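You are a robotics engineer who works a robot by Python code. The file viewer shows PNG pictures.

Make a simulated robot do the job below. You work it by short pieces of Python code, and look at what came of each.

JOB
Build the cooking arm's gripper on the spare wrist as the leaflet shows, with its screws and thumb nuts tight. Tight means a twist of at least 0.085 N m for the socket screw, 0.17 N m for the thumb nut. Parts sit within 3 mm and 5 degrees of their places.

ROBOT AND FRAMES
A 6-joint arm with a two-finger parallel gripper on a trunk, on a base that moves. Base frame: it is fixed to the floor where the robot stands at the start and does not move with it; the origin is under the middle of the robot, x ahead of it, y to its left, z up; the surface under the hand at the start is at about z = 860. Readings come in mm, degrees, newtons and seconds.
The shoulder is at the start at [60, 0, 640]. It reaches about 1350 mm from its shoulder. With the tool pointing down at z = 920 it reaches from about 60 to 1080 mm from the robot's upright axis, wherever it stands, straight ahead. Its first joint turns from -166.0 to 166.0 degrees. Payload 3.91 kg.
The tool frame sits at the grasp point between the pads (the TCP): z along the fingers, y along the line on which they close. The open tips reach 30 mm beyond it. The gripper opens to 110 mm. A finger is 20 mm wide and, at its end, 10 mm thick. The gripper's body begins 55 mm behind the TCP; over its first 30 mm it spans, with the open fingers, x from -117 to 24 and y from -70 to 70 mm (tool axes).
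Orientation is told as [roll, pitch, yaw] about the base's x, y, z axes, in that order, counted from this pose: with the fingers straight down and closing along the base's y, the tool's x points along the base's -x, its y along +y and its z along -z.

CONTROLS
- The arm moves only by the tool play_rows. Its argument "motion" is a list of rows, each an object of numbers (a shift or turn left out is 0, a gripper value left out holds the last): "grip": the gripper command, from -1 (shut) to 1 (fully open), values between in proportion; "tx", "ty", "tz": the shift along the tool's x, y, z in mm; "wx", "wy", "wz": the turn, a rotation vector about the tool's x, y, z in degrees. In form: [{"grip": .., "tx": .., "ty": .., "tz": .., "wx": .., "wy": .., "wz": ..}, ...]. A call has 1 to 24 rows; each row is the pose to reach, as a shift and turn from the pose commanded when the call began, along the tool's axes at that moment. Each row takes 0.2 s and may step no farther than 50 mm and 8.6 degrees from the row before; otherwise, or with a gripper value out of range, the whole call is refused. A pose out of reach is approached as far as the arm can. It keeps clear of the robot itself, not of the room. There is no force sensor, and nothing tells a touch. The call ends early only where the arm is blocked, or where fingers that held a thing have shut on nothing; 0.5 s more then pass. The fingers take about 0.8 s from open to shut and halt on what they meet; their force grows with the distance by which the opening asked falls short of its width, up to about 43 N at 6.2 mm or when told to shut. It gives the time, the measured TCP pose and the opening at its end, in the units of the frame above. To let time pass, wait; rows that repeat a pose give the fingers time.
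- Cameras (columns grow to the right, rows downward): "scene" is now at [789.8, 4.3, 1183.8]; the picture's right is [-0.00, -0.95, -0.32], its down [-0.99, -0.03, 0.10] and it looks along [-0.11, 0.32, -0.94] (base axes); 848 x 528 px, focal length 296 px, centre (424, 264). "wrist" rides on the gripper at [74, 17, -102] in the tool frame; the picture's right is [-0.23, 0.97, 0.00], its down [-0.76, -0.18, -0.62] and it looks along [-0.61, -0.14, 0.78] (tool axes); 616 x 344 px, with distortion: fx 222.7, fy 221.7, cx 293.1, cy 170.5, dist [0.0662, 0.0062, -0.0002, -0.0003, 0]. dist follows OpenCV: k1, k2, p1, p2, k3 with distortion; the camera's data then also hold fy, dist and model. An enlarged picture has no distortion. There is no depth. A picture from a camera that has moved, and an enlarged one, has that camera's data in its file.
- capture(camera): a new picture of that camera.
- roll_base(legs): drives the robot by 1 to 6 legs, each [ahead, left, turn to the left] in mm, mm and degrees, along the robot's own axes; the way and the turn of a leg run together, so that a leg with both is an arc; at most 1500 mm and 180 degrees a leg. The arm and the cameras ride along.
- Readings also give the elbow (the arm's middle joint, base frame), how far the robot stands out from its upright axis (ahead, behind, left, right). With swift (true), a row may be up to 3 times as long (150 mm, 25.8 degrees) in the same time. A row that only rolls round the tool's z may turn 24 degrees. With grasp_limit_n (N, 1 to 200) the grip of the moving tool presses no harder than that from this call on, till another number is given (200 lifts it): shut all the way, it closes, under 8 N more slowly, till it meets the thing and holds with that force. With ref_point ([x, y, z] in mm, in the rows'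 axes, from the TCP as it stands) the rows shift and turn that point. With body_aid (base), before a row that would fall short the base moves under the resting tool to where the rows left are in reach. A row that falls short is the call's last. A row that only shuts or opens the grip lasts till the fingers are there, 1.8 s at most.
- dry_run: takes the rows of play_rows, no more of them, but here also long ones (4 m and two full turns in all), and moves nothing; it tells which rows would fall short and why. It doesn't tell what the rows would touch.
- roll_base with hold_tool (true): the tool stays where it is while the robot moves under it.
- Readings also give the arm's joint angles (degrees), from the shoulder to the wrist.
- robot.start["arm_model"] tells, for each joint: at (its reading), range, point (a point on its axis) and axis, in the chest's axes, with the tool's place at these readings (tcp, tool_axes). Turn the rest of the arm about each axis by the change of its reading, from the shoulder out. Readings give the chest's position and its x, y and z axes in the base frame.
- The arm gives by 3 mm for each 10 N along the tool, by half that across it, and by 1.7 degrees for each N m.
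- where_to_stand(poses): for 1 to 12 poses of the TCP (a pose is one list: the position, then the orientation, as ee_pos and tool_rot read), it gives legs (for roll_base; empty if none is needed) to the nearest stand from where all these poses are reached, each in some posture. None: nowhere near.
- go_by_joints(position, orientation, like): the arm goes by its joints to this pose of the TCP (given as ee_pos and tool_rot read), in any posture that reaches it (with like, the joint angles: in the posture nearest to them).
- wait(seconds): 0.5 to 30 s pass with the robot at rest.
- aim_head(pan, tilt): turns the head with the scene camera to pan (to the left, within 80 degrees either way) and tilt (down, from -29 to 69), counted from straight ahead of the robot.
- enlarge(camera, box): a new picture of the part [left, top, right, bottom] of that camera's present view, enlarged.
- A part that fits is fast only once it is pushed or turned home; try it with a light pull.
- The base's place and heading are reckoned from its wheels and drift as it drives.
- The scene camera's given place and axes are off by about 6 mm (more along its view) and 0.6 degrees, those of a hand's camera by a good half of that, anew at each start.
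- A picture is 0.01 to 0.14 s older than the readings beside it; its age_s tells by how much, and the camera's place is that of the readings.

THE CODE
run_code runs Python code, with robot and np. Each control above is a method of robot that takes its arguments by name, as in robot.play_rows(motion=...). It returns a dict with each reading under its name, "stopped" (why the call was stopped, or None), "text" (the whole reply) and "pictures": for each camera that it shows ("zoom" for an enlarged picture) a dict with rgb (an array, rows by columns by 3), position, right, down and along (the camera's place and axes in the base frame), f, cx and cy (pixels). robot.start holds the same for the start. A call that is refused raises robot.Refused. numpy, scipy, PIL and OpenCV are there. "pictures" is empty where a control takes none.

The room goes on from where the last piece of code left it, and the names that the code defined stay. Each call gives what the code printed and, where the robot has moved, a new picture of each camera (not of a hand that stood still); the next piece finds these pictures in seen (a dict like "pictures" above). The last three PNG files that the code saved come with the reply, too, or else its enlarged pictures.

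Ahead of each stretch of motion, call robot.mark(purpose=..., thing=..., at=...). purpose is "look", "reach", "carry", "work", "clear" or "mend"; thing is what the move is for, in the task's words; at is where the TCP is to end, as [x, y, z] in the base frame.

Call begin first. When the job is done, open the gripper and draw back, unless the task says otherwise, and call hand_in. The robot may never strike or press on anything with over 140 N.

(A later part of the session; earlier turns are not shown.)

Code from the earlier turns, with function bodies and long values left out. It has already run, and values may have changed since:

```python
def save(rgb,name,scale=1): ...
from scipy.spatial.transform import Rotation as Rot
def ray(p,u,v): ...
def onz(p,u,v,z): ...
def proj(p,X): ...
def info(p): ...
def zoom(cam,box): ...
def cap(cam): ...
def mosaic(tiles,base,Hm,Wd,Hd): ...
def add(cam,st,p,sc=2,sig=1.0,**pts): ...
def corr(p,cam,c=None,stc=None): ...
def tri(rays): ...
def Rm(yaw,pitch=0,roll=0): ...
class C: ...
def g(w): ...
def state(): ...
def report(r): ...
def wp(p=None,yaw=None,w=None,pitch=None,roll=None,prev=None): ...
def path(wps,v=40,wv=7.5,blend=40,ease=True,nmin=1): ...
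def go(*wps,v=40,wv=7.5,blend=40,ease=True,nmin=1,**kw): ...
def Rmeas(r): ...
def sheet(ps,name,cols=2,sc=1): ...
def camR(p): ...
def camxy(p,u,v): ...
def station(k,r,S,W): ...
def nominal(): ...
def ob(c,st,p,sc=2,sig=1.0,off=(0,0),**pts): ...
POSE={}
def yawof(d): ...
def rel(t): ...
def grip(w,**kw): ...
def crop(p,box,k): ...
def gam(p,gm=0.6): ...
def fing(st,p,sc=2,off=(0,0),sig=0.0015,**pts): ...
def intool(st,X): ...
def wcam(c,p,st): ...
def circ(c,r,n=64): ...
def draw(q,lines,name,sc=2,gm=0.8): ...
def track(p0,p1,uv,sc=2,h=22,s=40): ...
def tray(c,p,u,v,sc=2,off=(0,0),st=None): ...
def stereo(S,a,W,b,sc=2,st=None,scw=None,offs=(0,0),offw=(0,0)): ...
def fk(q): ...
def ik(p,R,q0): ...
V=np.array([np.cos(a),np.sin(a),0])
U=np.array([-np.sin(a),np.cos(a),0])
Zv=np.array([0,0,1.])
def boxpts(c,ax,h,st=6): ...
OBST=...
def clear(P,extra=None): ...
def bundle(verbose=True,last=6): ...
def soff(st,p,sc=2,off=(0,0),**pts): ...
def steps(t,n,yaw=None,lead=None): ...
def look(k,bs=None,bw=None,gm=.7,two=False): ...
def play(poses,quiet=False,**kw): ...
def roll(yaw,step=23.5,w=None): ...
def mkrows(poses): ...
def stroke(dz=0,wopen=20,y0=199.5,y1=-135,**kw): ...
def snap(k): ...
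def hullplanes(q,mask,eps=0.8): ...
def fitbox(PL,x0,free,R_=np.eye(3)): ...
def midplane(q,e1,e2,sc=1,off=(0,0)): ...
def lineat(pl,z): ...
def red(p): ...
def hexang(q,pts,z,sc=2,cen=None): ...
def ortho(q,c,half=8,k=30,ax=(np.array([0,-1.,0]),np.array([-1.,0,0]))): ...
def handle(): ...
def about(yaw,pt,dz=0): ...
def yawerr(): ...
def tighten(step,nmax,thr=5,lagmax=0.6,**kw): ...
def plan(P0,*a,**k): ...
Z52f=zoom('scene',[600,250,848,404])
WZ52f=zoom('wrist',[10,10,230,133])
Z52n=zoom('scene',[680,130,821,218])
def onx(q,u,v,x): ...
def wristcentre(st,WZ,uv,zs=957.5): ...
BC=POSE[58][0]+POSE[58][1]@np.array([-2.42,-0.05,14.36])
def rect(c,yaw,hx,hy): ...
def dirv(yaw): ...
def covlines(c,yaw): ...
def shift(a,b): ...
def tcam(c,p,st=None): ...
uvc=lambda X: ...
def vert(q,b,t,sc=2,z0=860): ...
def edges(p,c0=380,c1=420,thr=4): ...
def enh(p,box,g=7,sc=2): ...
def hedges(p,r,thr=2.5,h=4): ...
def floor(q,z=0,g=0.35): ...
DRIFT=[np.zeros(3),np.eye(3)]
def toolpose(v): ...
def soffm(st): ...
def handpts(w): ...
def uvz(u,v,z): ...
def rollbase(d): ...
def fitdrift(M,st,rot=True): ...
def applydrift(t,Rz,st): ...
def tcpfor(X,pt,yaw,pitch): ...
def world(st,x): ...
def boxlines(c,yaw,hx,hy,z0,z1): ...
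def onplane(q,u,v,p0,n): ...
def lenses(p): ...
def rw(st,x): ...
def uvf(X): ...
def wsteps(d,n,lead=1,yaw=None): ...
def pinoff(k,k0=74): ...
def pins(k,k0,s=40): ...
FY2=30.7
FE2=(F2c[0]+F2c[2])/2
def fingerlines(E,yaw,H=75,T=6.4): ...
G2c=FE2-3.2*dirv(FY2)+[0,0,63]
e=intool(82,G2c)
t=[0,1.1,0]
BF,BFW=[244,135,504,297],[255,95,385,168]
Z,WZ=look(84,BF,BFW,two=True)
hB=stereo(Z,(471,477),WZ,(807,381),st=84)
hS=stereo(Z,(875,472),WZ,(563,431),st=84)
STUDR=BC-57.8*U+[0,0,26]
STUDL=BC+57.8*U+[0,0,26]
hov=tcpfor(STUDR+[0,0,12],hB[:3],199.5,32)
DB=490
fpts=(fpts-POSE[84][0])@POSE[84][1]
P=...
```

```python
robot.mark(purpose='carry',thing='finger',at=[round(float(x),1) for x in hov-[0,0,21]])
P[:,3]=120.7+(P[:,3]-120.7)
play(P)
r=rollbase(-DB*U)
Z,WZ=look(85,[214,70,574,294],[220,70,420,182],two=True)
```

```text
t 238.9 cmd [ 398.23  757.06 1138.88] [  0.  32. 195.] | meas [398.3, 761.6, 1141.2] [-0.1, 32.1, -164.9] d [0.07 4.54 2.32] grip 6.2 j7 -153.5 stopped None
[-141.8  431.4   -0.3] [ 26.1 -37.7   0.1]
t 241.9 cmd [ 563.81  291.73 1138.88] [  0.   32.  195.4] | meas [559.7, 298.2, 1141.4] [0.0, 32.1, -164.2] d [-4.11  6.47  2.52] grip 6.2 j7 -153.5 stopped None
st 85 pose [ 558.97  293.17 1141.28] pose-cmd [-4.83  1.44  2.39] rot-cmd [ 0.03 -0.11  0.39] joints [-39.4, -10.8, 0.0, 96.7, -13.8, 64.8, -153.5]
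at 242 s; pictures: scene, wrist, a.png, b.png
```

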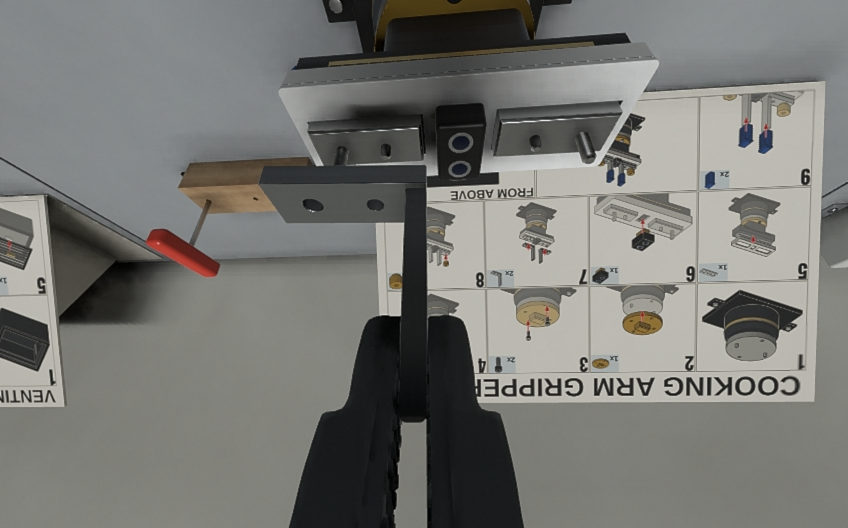

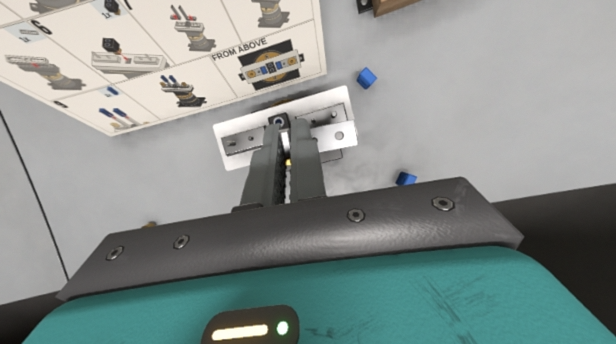

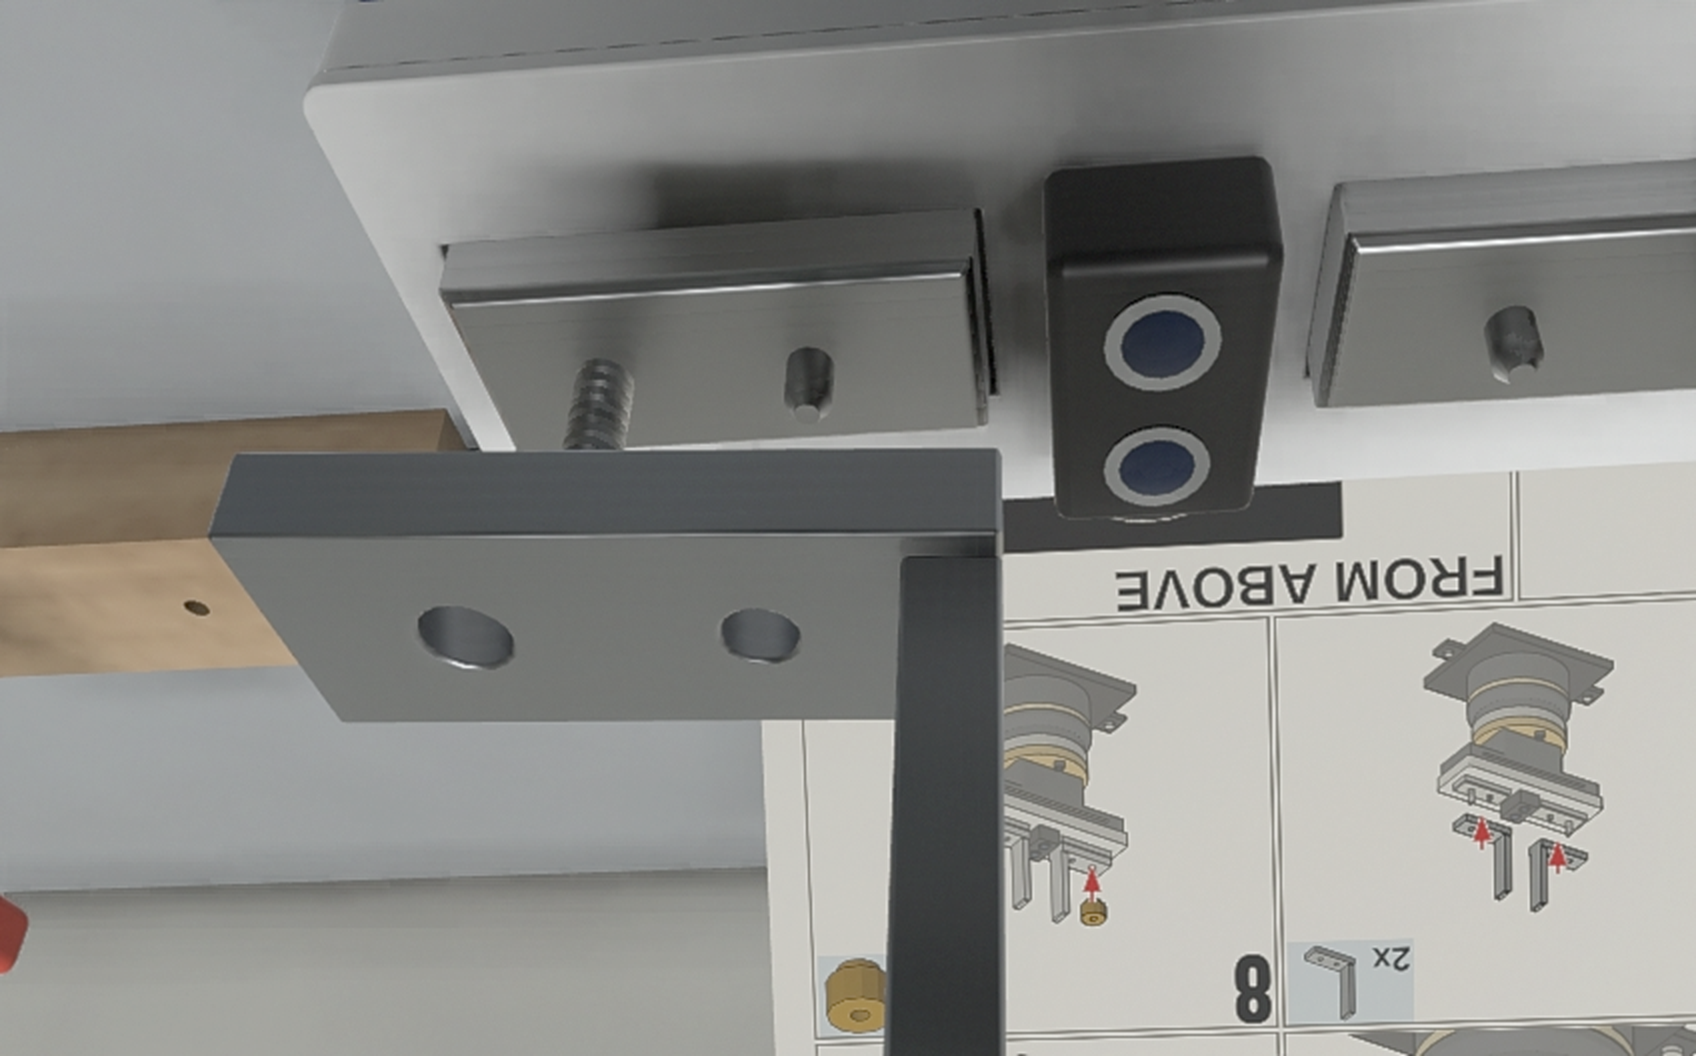

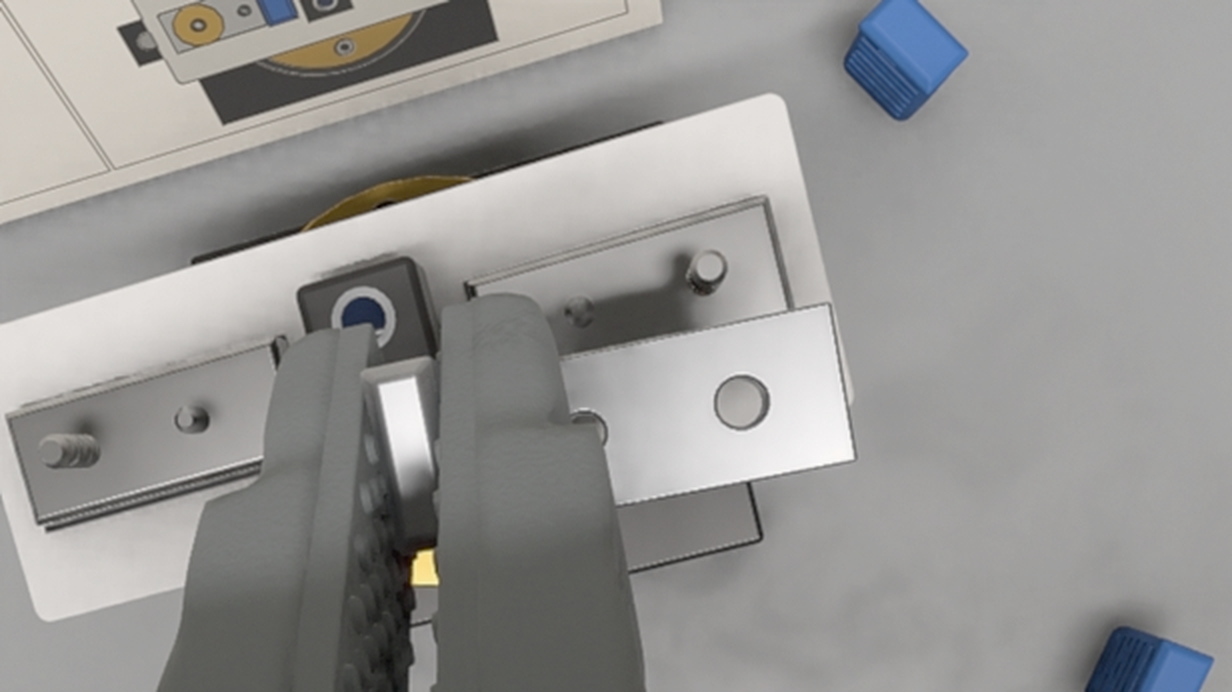

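```python
pr=stereo(Z,(807,413),WZ,(580,311),st=85); pl=stereo(Z,(1521,373),WZ,(185,419),st=85)
hB=stereo(Z,(466,638),WZ,(742,402),st=85); hS=stereo(Z,(761,637),WZ,(582,432),st=85); print(pr,pl,hB,hS)
PINR=BC-35.9*U+[0,0,16.4]; PINL=BC+35.9*U+[0,0,16.4]
qw=wcam('w',WZ,85)
M=[(world(85,pr),PINR),(world(85,pl),PINL),(onz(qw,708/2,266/2,1034.3),STUDR),(onz(qw,53/2,453/2,1034.3),STUDL)]
for a,b in M: print(a,b-a)
t,Rz=fitdrift(M,85); applydrift(t,Rz,85); print(DRIFT[0],np.degrees(np.arctan2(DRIFT[1][1,0],DRIFT[1][0,0])))
Z85g=zoom('scene',[250,305,608,528]); WZ85g=zoom('wrist',[200,105,400,217]); WZ85p=zoom('wrist',[320,50,424,108]); Z85l=zoom('scene',[660,75,848,192])
d=rw(85,hB-hS); fy=np.degrees(np.arctan2(d[1],d[0])); print('foot yaw',fy); dy=-70.5-fy
def moveto(st,pt,X,dyaw=0):
    p,R=POSE[st]; Rn=Rot.from_euler('z',dyaw,degrees=True).as_matrix()@R; return C.p+(np.array(X)-Rn@np.array(pt[:3]))-p
tg=moveto(85,hB,STUDR+[0,0,11.5],dy); print(uvf(tg-C.p),dy)
go(dict(p=tg+[0,0,6],yaw=C.e[0]+dy),dict(p=tg),v=22,blend=10)
BF,BFW=[224,120,524,307],[255,95,385,168]
Z,WZ=look(86,BF,BFW,two=True); print(uvf(STUDR-world(86,hB)),uvf(PINR-world(86,hS)))
```

```text
[-35.83  16.29 114.55   0.42] [-39.6  -55.59 112.66   0.08] [-29.66  36.36  64.8    0.39] [-29.54  14.3   64.94   0.02]
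[ 592.8   285.79 1025.21] [-3.25  3.57 -0.32]
[ 569.21  353.82 1024.8 ] [-3.62  3.22  0.09]
[ 600.47  265.33 1034.3 ] [-3.6   3.39  0.19]
[ 561.57  373.96 1034.3 ] [-3.29  3.73  0.19]
drift -0.04166713963733398 [-3.67  3.9   0.  ] res [0.24 0.33 0.14 0.26]
[-4.59 -0.79  0.  ] -0.04166713963733398
foot yaw -74.72896444374639
[ -3.86  20.03 -24.64] 4.228964443746392
t 243.0 cmd [ 580.52  298.27 1114.25] [  0.    32.   199.59] | meas [581.2, 301.6, 1116.9] [0.1, 31.9, -160.1] d [0.68 3.33 2.65] grip 6.2 j7 -159.7 stopped None
st 86 pose [ 576.67  301.01 1116.82] pose-cmd [-3.85  2.74  2.57] rot-cmd [-0.03  0.06  0.25] joints [-37.4, -9.5, 0.0, 98.1, -10.6, 61.0, -159.7]
[ -0.87  -1.05 -11.65] [ -1.03  -1.1  -21.18]
at 243 s; pictures: scene, wrist, a.png, b.png
```

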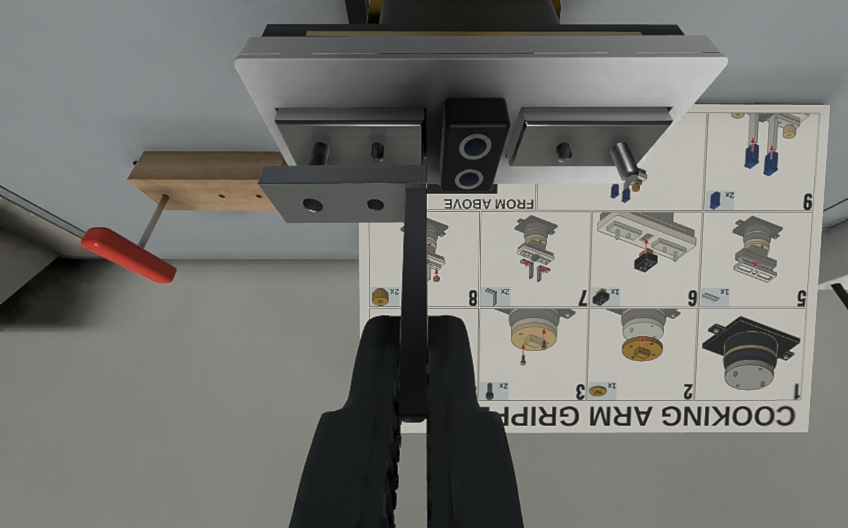

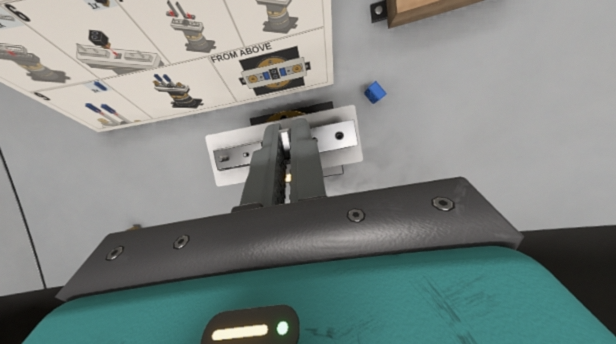

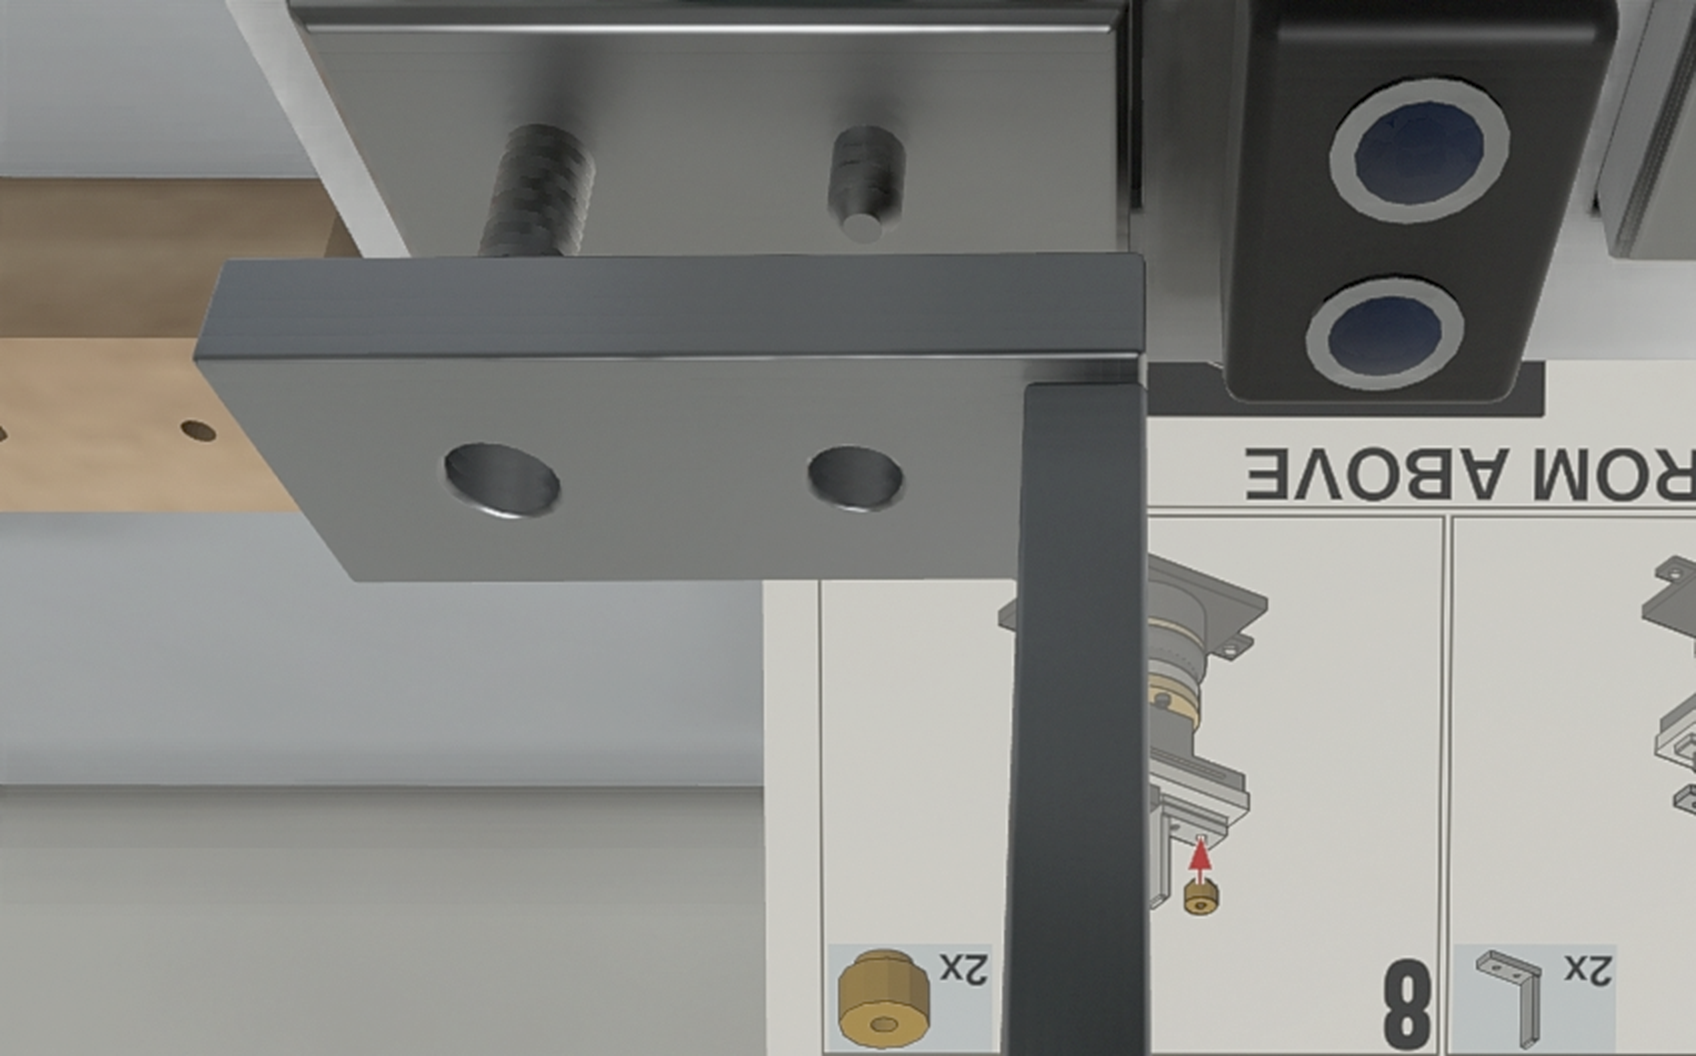

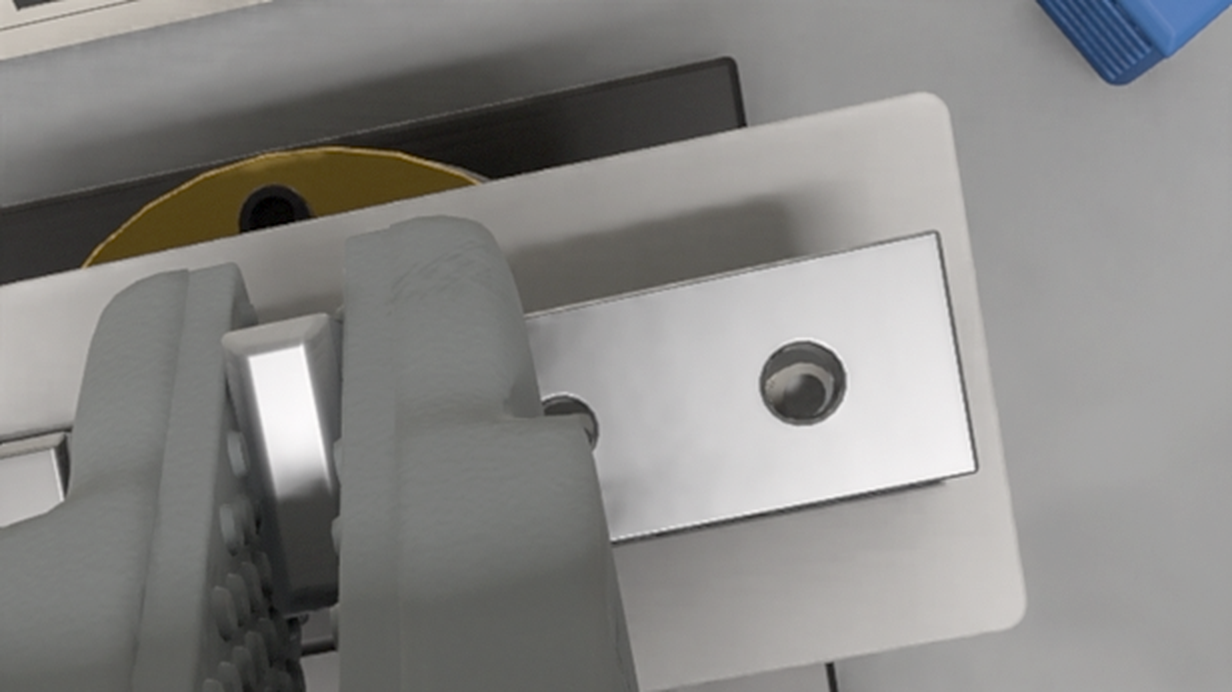

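```python
qw=wcam('w',WZ,86); qs=wcam('s',Z,86); H=world(86,hB)
print('stud',uvf(onz(qw,800/2,396/2,1034.4)-onz(qw,803/2,383/2,H[2])),'pin',uvf(onz(qs,863/2,228/2,1024.9)-world(86,hS)))
play(wsteps([-0.6,-0.6,-3],2,yaw=C.e[0]-0.1))
Z,WZ=look(87,BF,[290,107,394,165],two=True); print(uvf(STUDR-world(87,hB)),uvf(PINR-world(87,hS)))
```

```text
stud [ -0.54  -0.98 -11.74] pin [ -1.07  -0.18 -21.17]
t 243.8 cmd [ 580.15  297.5  1111.25] [  0.    32.   199.49] | meas [580.4, 300.7, 1112.9] [0.1, 31.9, -160.1] d [0.25 3.2  1.65] grip 6.2 j7 -159.7 stopped None
st 87 pose [ 576.69  299.82 1113.26] pose-cmd [-3.46  2.32  2.01] rot-cmd [-0.06  0.1   0.38] joints [-37.3, -9.6, 0.0, 98.4, -10.6, 60.7, -159.7]
[ 0.28 -0.64 -8.1 ] [  0.12  -0.68 -17.63]
at 244 s; pictures: scene, wrist, a.png, b.png
```

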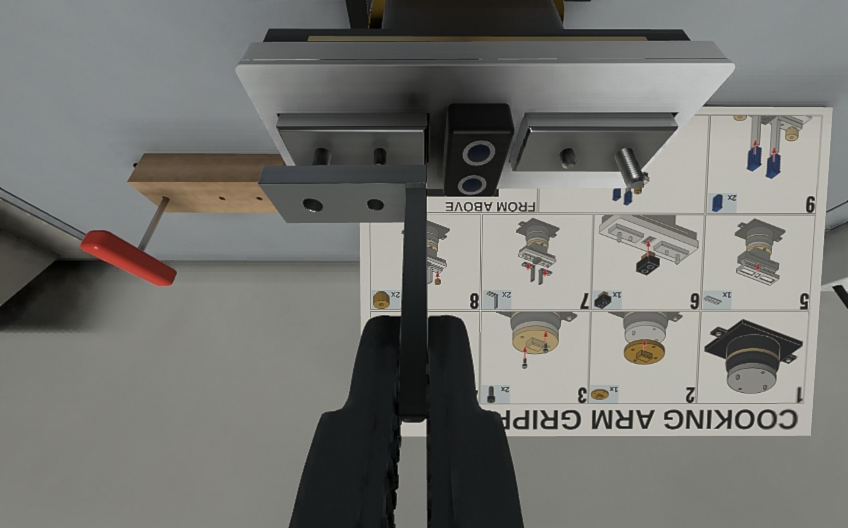

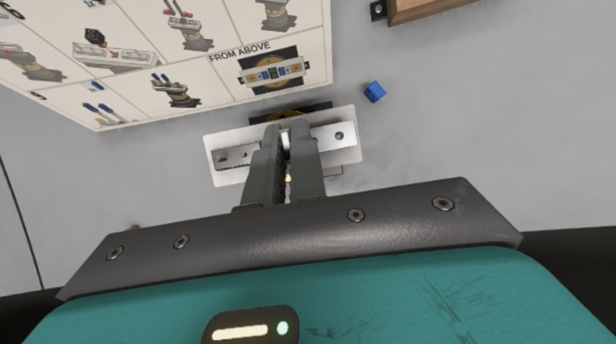

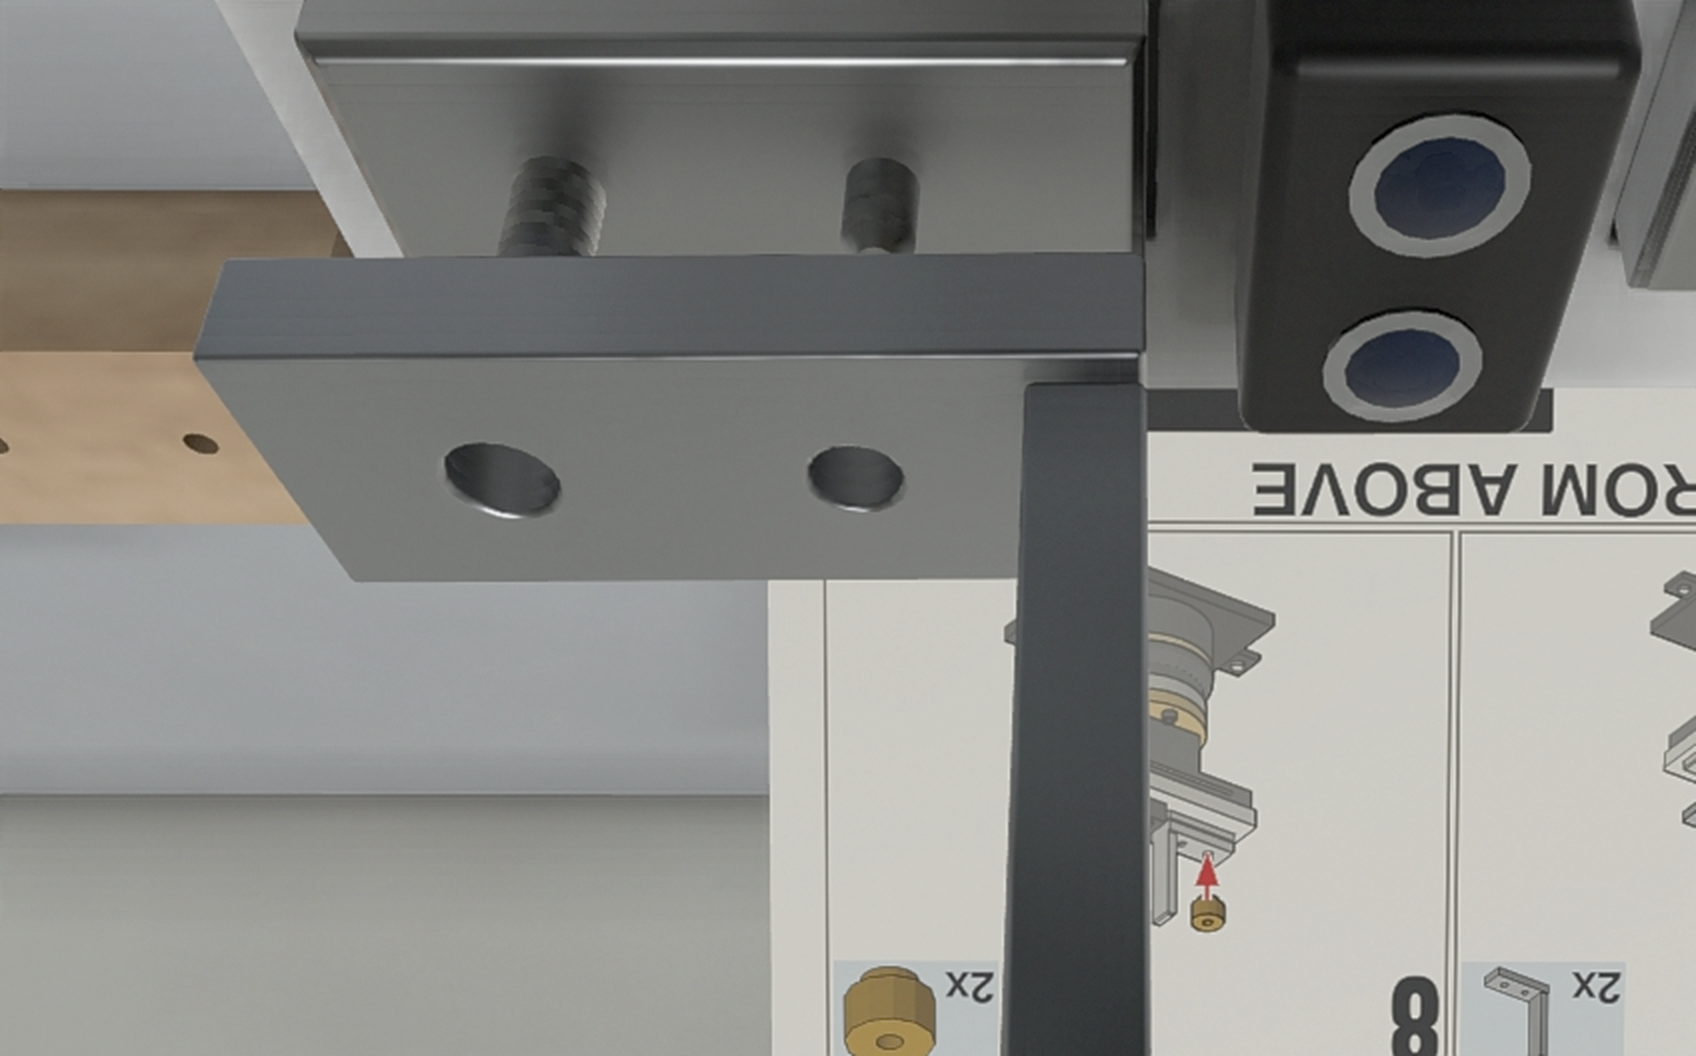

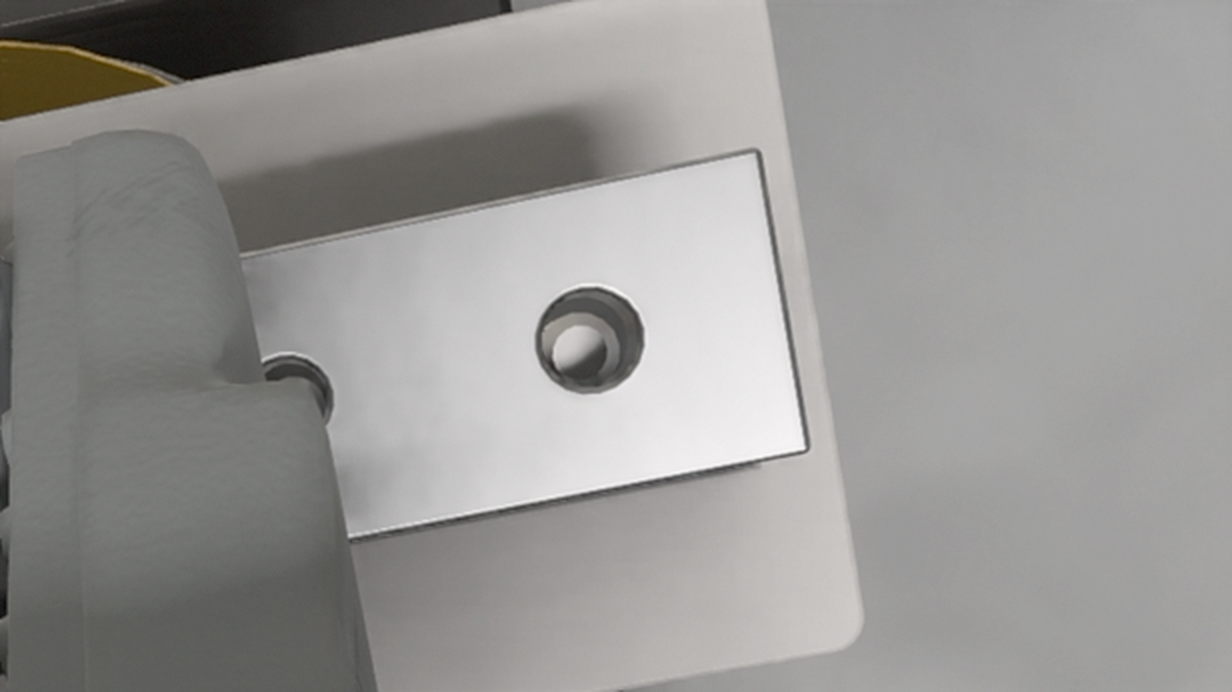

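```python
qw=wcam('w',WZ,87); H=world(87,hB); e=uvf(onz(qw,579/2,353/2,1034.4)-onz(qw,590/2,339/2,H[2])); print(e)
play(wsteps([e[0]*0.5,e[1]*0.5,-9],4))
Z,WZ=look(88,BF,[290,107,394,165]); print(uvf(STUDR-world(88,hB)),uvf(PINR-world(88,hS)))
```

```text
[ 0.25 -0.75 -8.19]
t 245.0 cmd [ 579.76  297.5  1102.25] [  0.    32.   199.49] | meas [580.9, 302.0, 1103.4] [0.1, 31.9, -160.1] d [1.14 4.5  1.15] grip 6.2 j7 -159.5 stopped None
st 88 pose [ 576.21  300.33 1103.57] pose-cmd [-3.54  2.83  1.32] rot-cmd [-0.06  0.08  0.37] joints [-37.3, -9.7, 0.0, 99.6, -10.7, 59.7, -159.5]
a.png cell 900 600
[-0.35 -0.38  1.59] [-0.51 -0.42 -7.94]
at 245 s; pictures: scene, wrist, a.png
```

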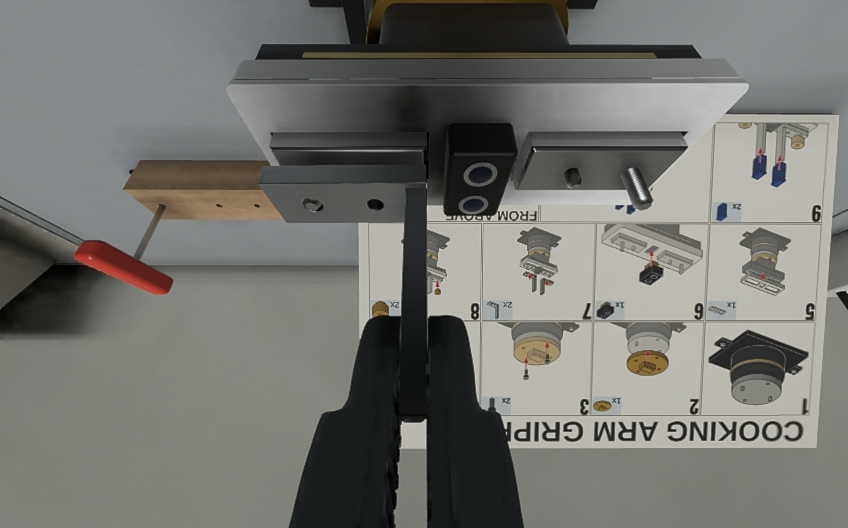

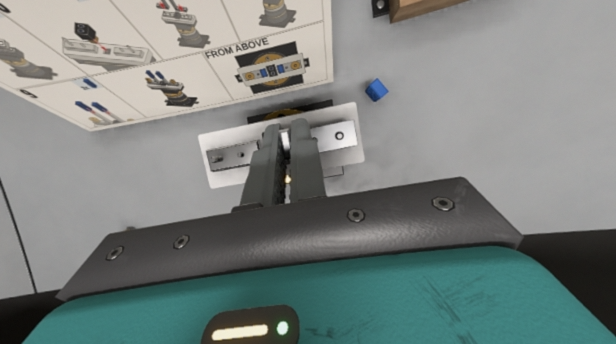

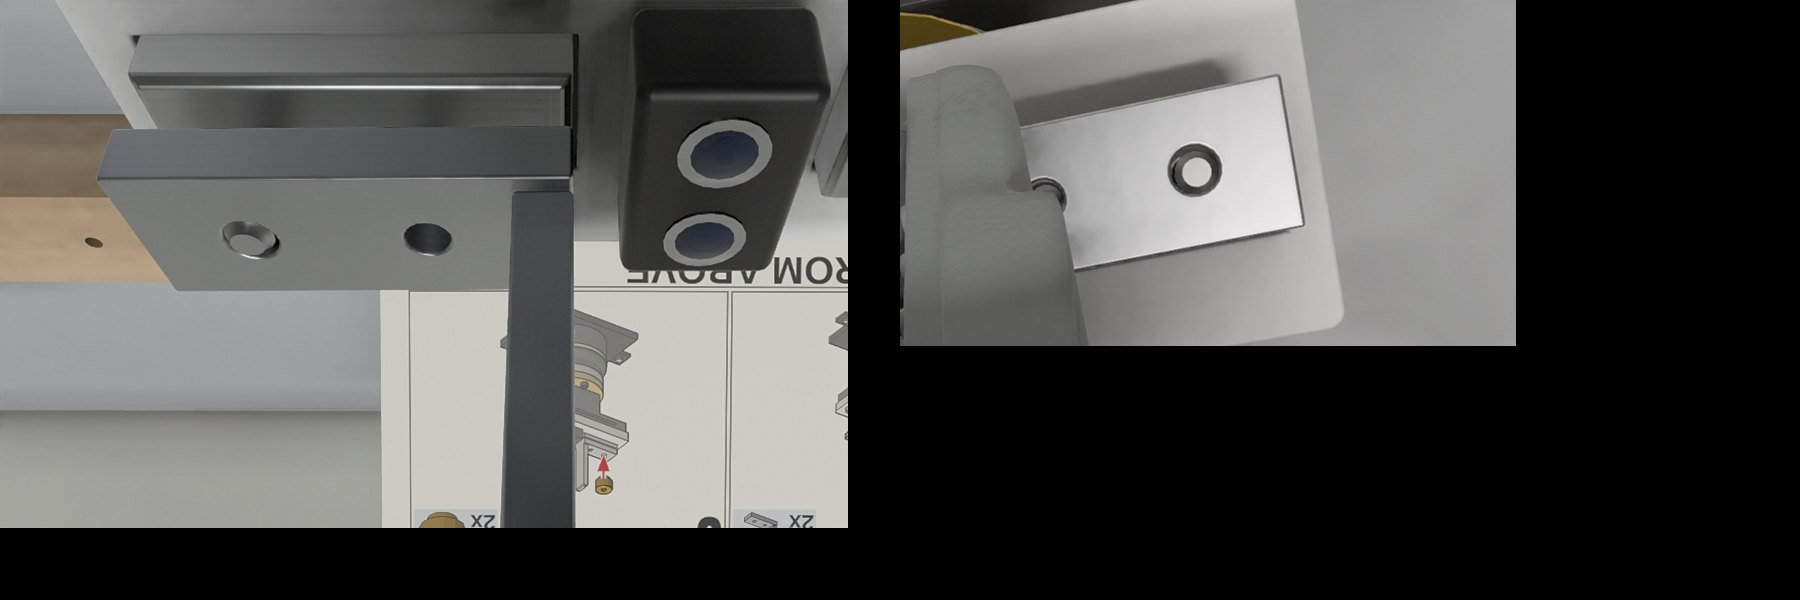

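```python
p0=C.p-0.15*U-0.15*V
play([wp(p=p0+[0,0,-2.5]),wp(p=p0+[0,0,-5]),wp(p=p0+[0,0,-8]),wp(p=p0+[0,0,-12.5]+1.15*V)])
Z,WZ=look(89,BF,[290,107,394,165]); print(uvf(STUDR-world(89,hB)),uvf(PINR-world(89,hS)))
```

```text
t 246.1 cmd [ 580.75  297.69 1089.75] [  0.    32.   199.49] | meas [581.0, 300.3, 1097.3] [0.1, 32.5, -160.1] d [0.25 2.61 7.55] grip 6.2 j7 -159.1 stopped None
st 89 pose [ 575.8   299.63 1096.93] pose-cmd [-4.95  1.95  7.19] rot-cmd [ 0.05 -0.41  0.38] joints [-37.5, -9.9, 0.0, 100.6, -11.2, 58.5, -159.1]
a.png cell 900 600
[ 0.24 -0.38  8.1 ] [ 0.08 -0.42 -1.4 ]
at 246 s; pictures: scene, wrist, a.png
```

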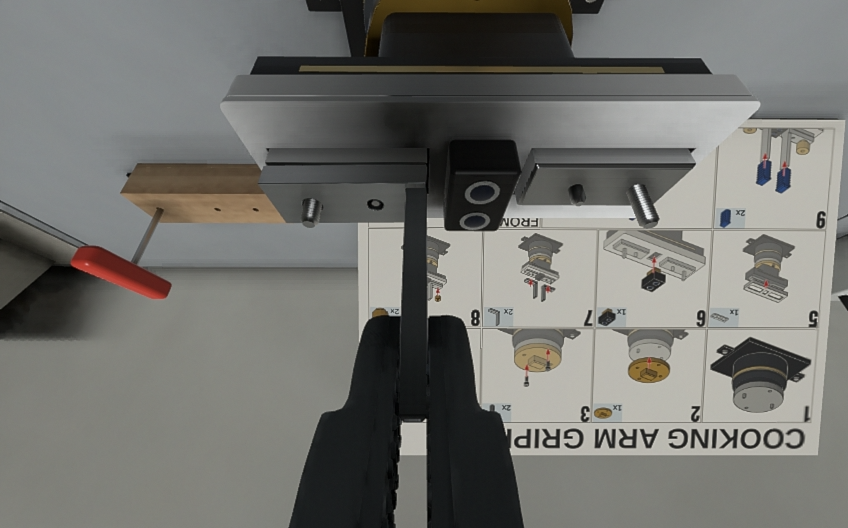

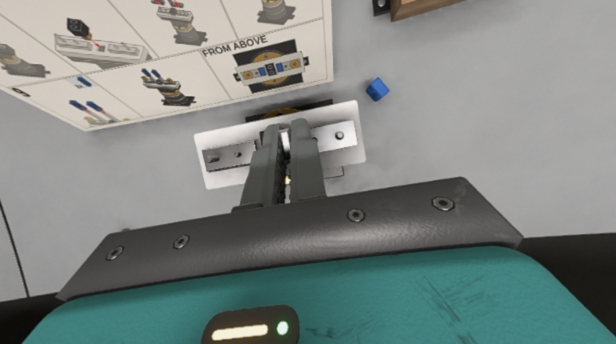

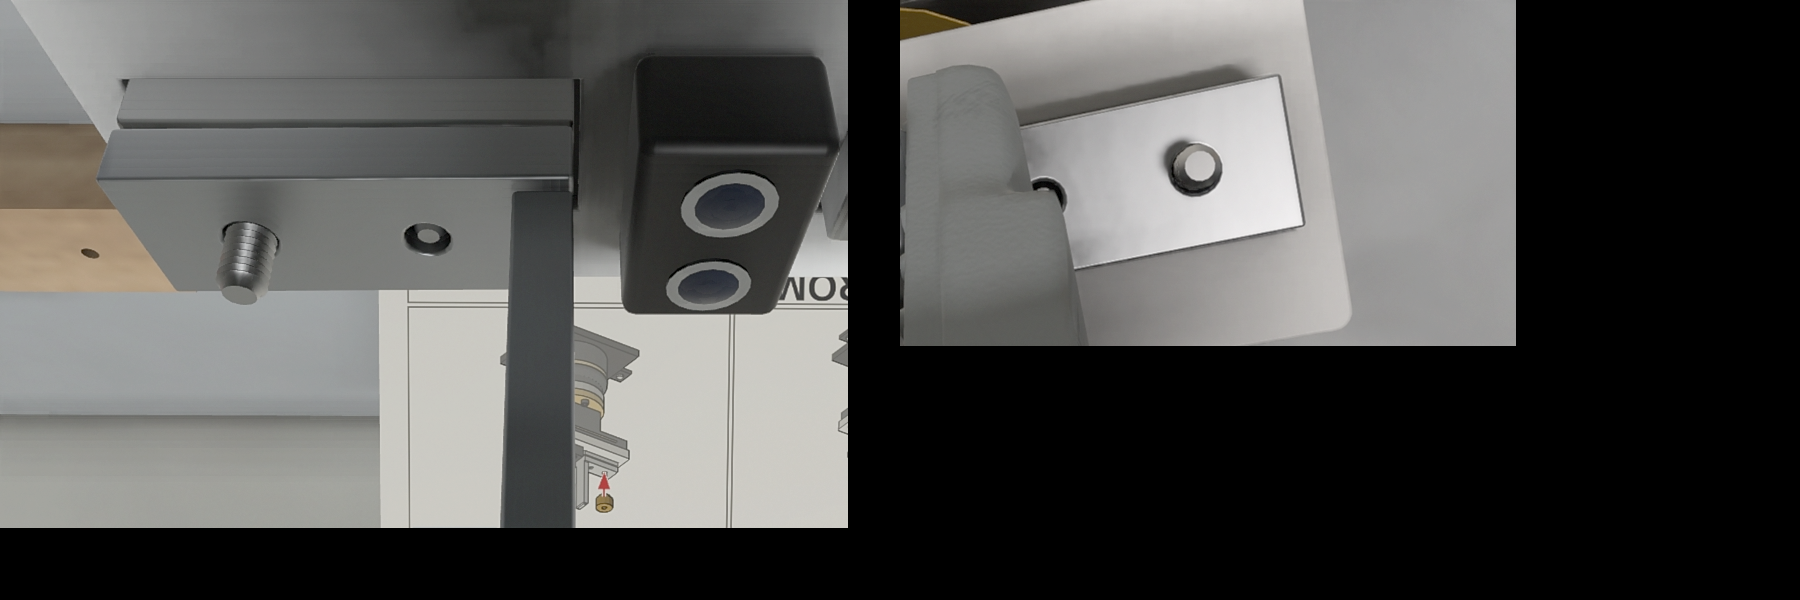

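```python
robot.mark(purpose='work',thing='finger',at=[576,300,1097])
za=zoom('scene',[255,135,435,247])
play([wp(p=[*p0[:2],1093.5]),wp(p=[*p0[:2],1095.7])])
Z,WZ=look(90,[255,135,435,247],[290,107,394,165]); print(uvf(STUDR-world(90,hB)))
sheet([gam(za,.7),gam(Z,.7),gam(Z85g,.45),gam(WZ85g,.6)],'a.png')
sheet([gam(Z52f,.7),gam(WZ52f,.7),gam(Z52n,.7),gam(Z85l,.7)],'b.png')
```

```text
t 246.8 cmd [ 579.66  297.31 1095.7 ] [  0.    32.   199.49] | meas [580.3, 301.3, 1097.4] [0.0, 32.1, -159.9] d [0.64 3.99 1.7 ] grip 6.2 j7 -159.2 stopped None
st 90 pose [ 575.58  299.8  1097.5 ] pose-cmd [-4.08  2.49  1.8 ] rot-cmd [ 0.   -0.12  0.47] joints [-37.4, -9.9, 0.0, 100.4, -10.9, 58.9, -159.2]
a.png cell 900 600
[-0.07  0.07  7.61]
a.png cell 900 600
b.png cell 900 600
at 247 s; pictures: scene, wrist, a.png, b.png
```

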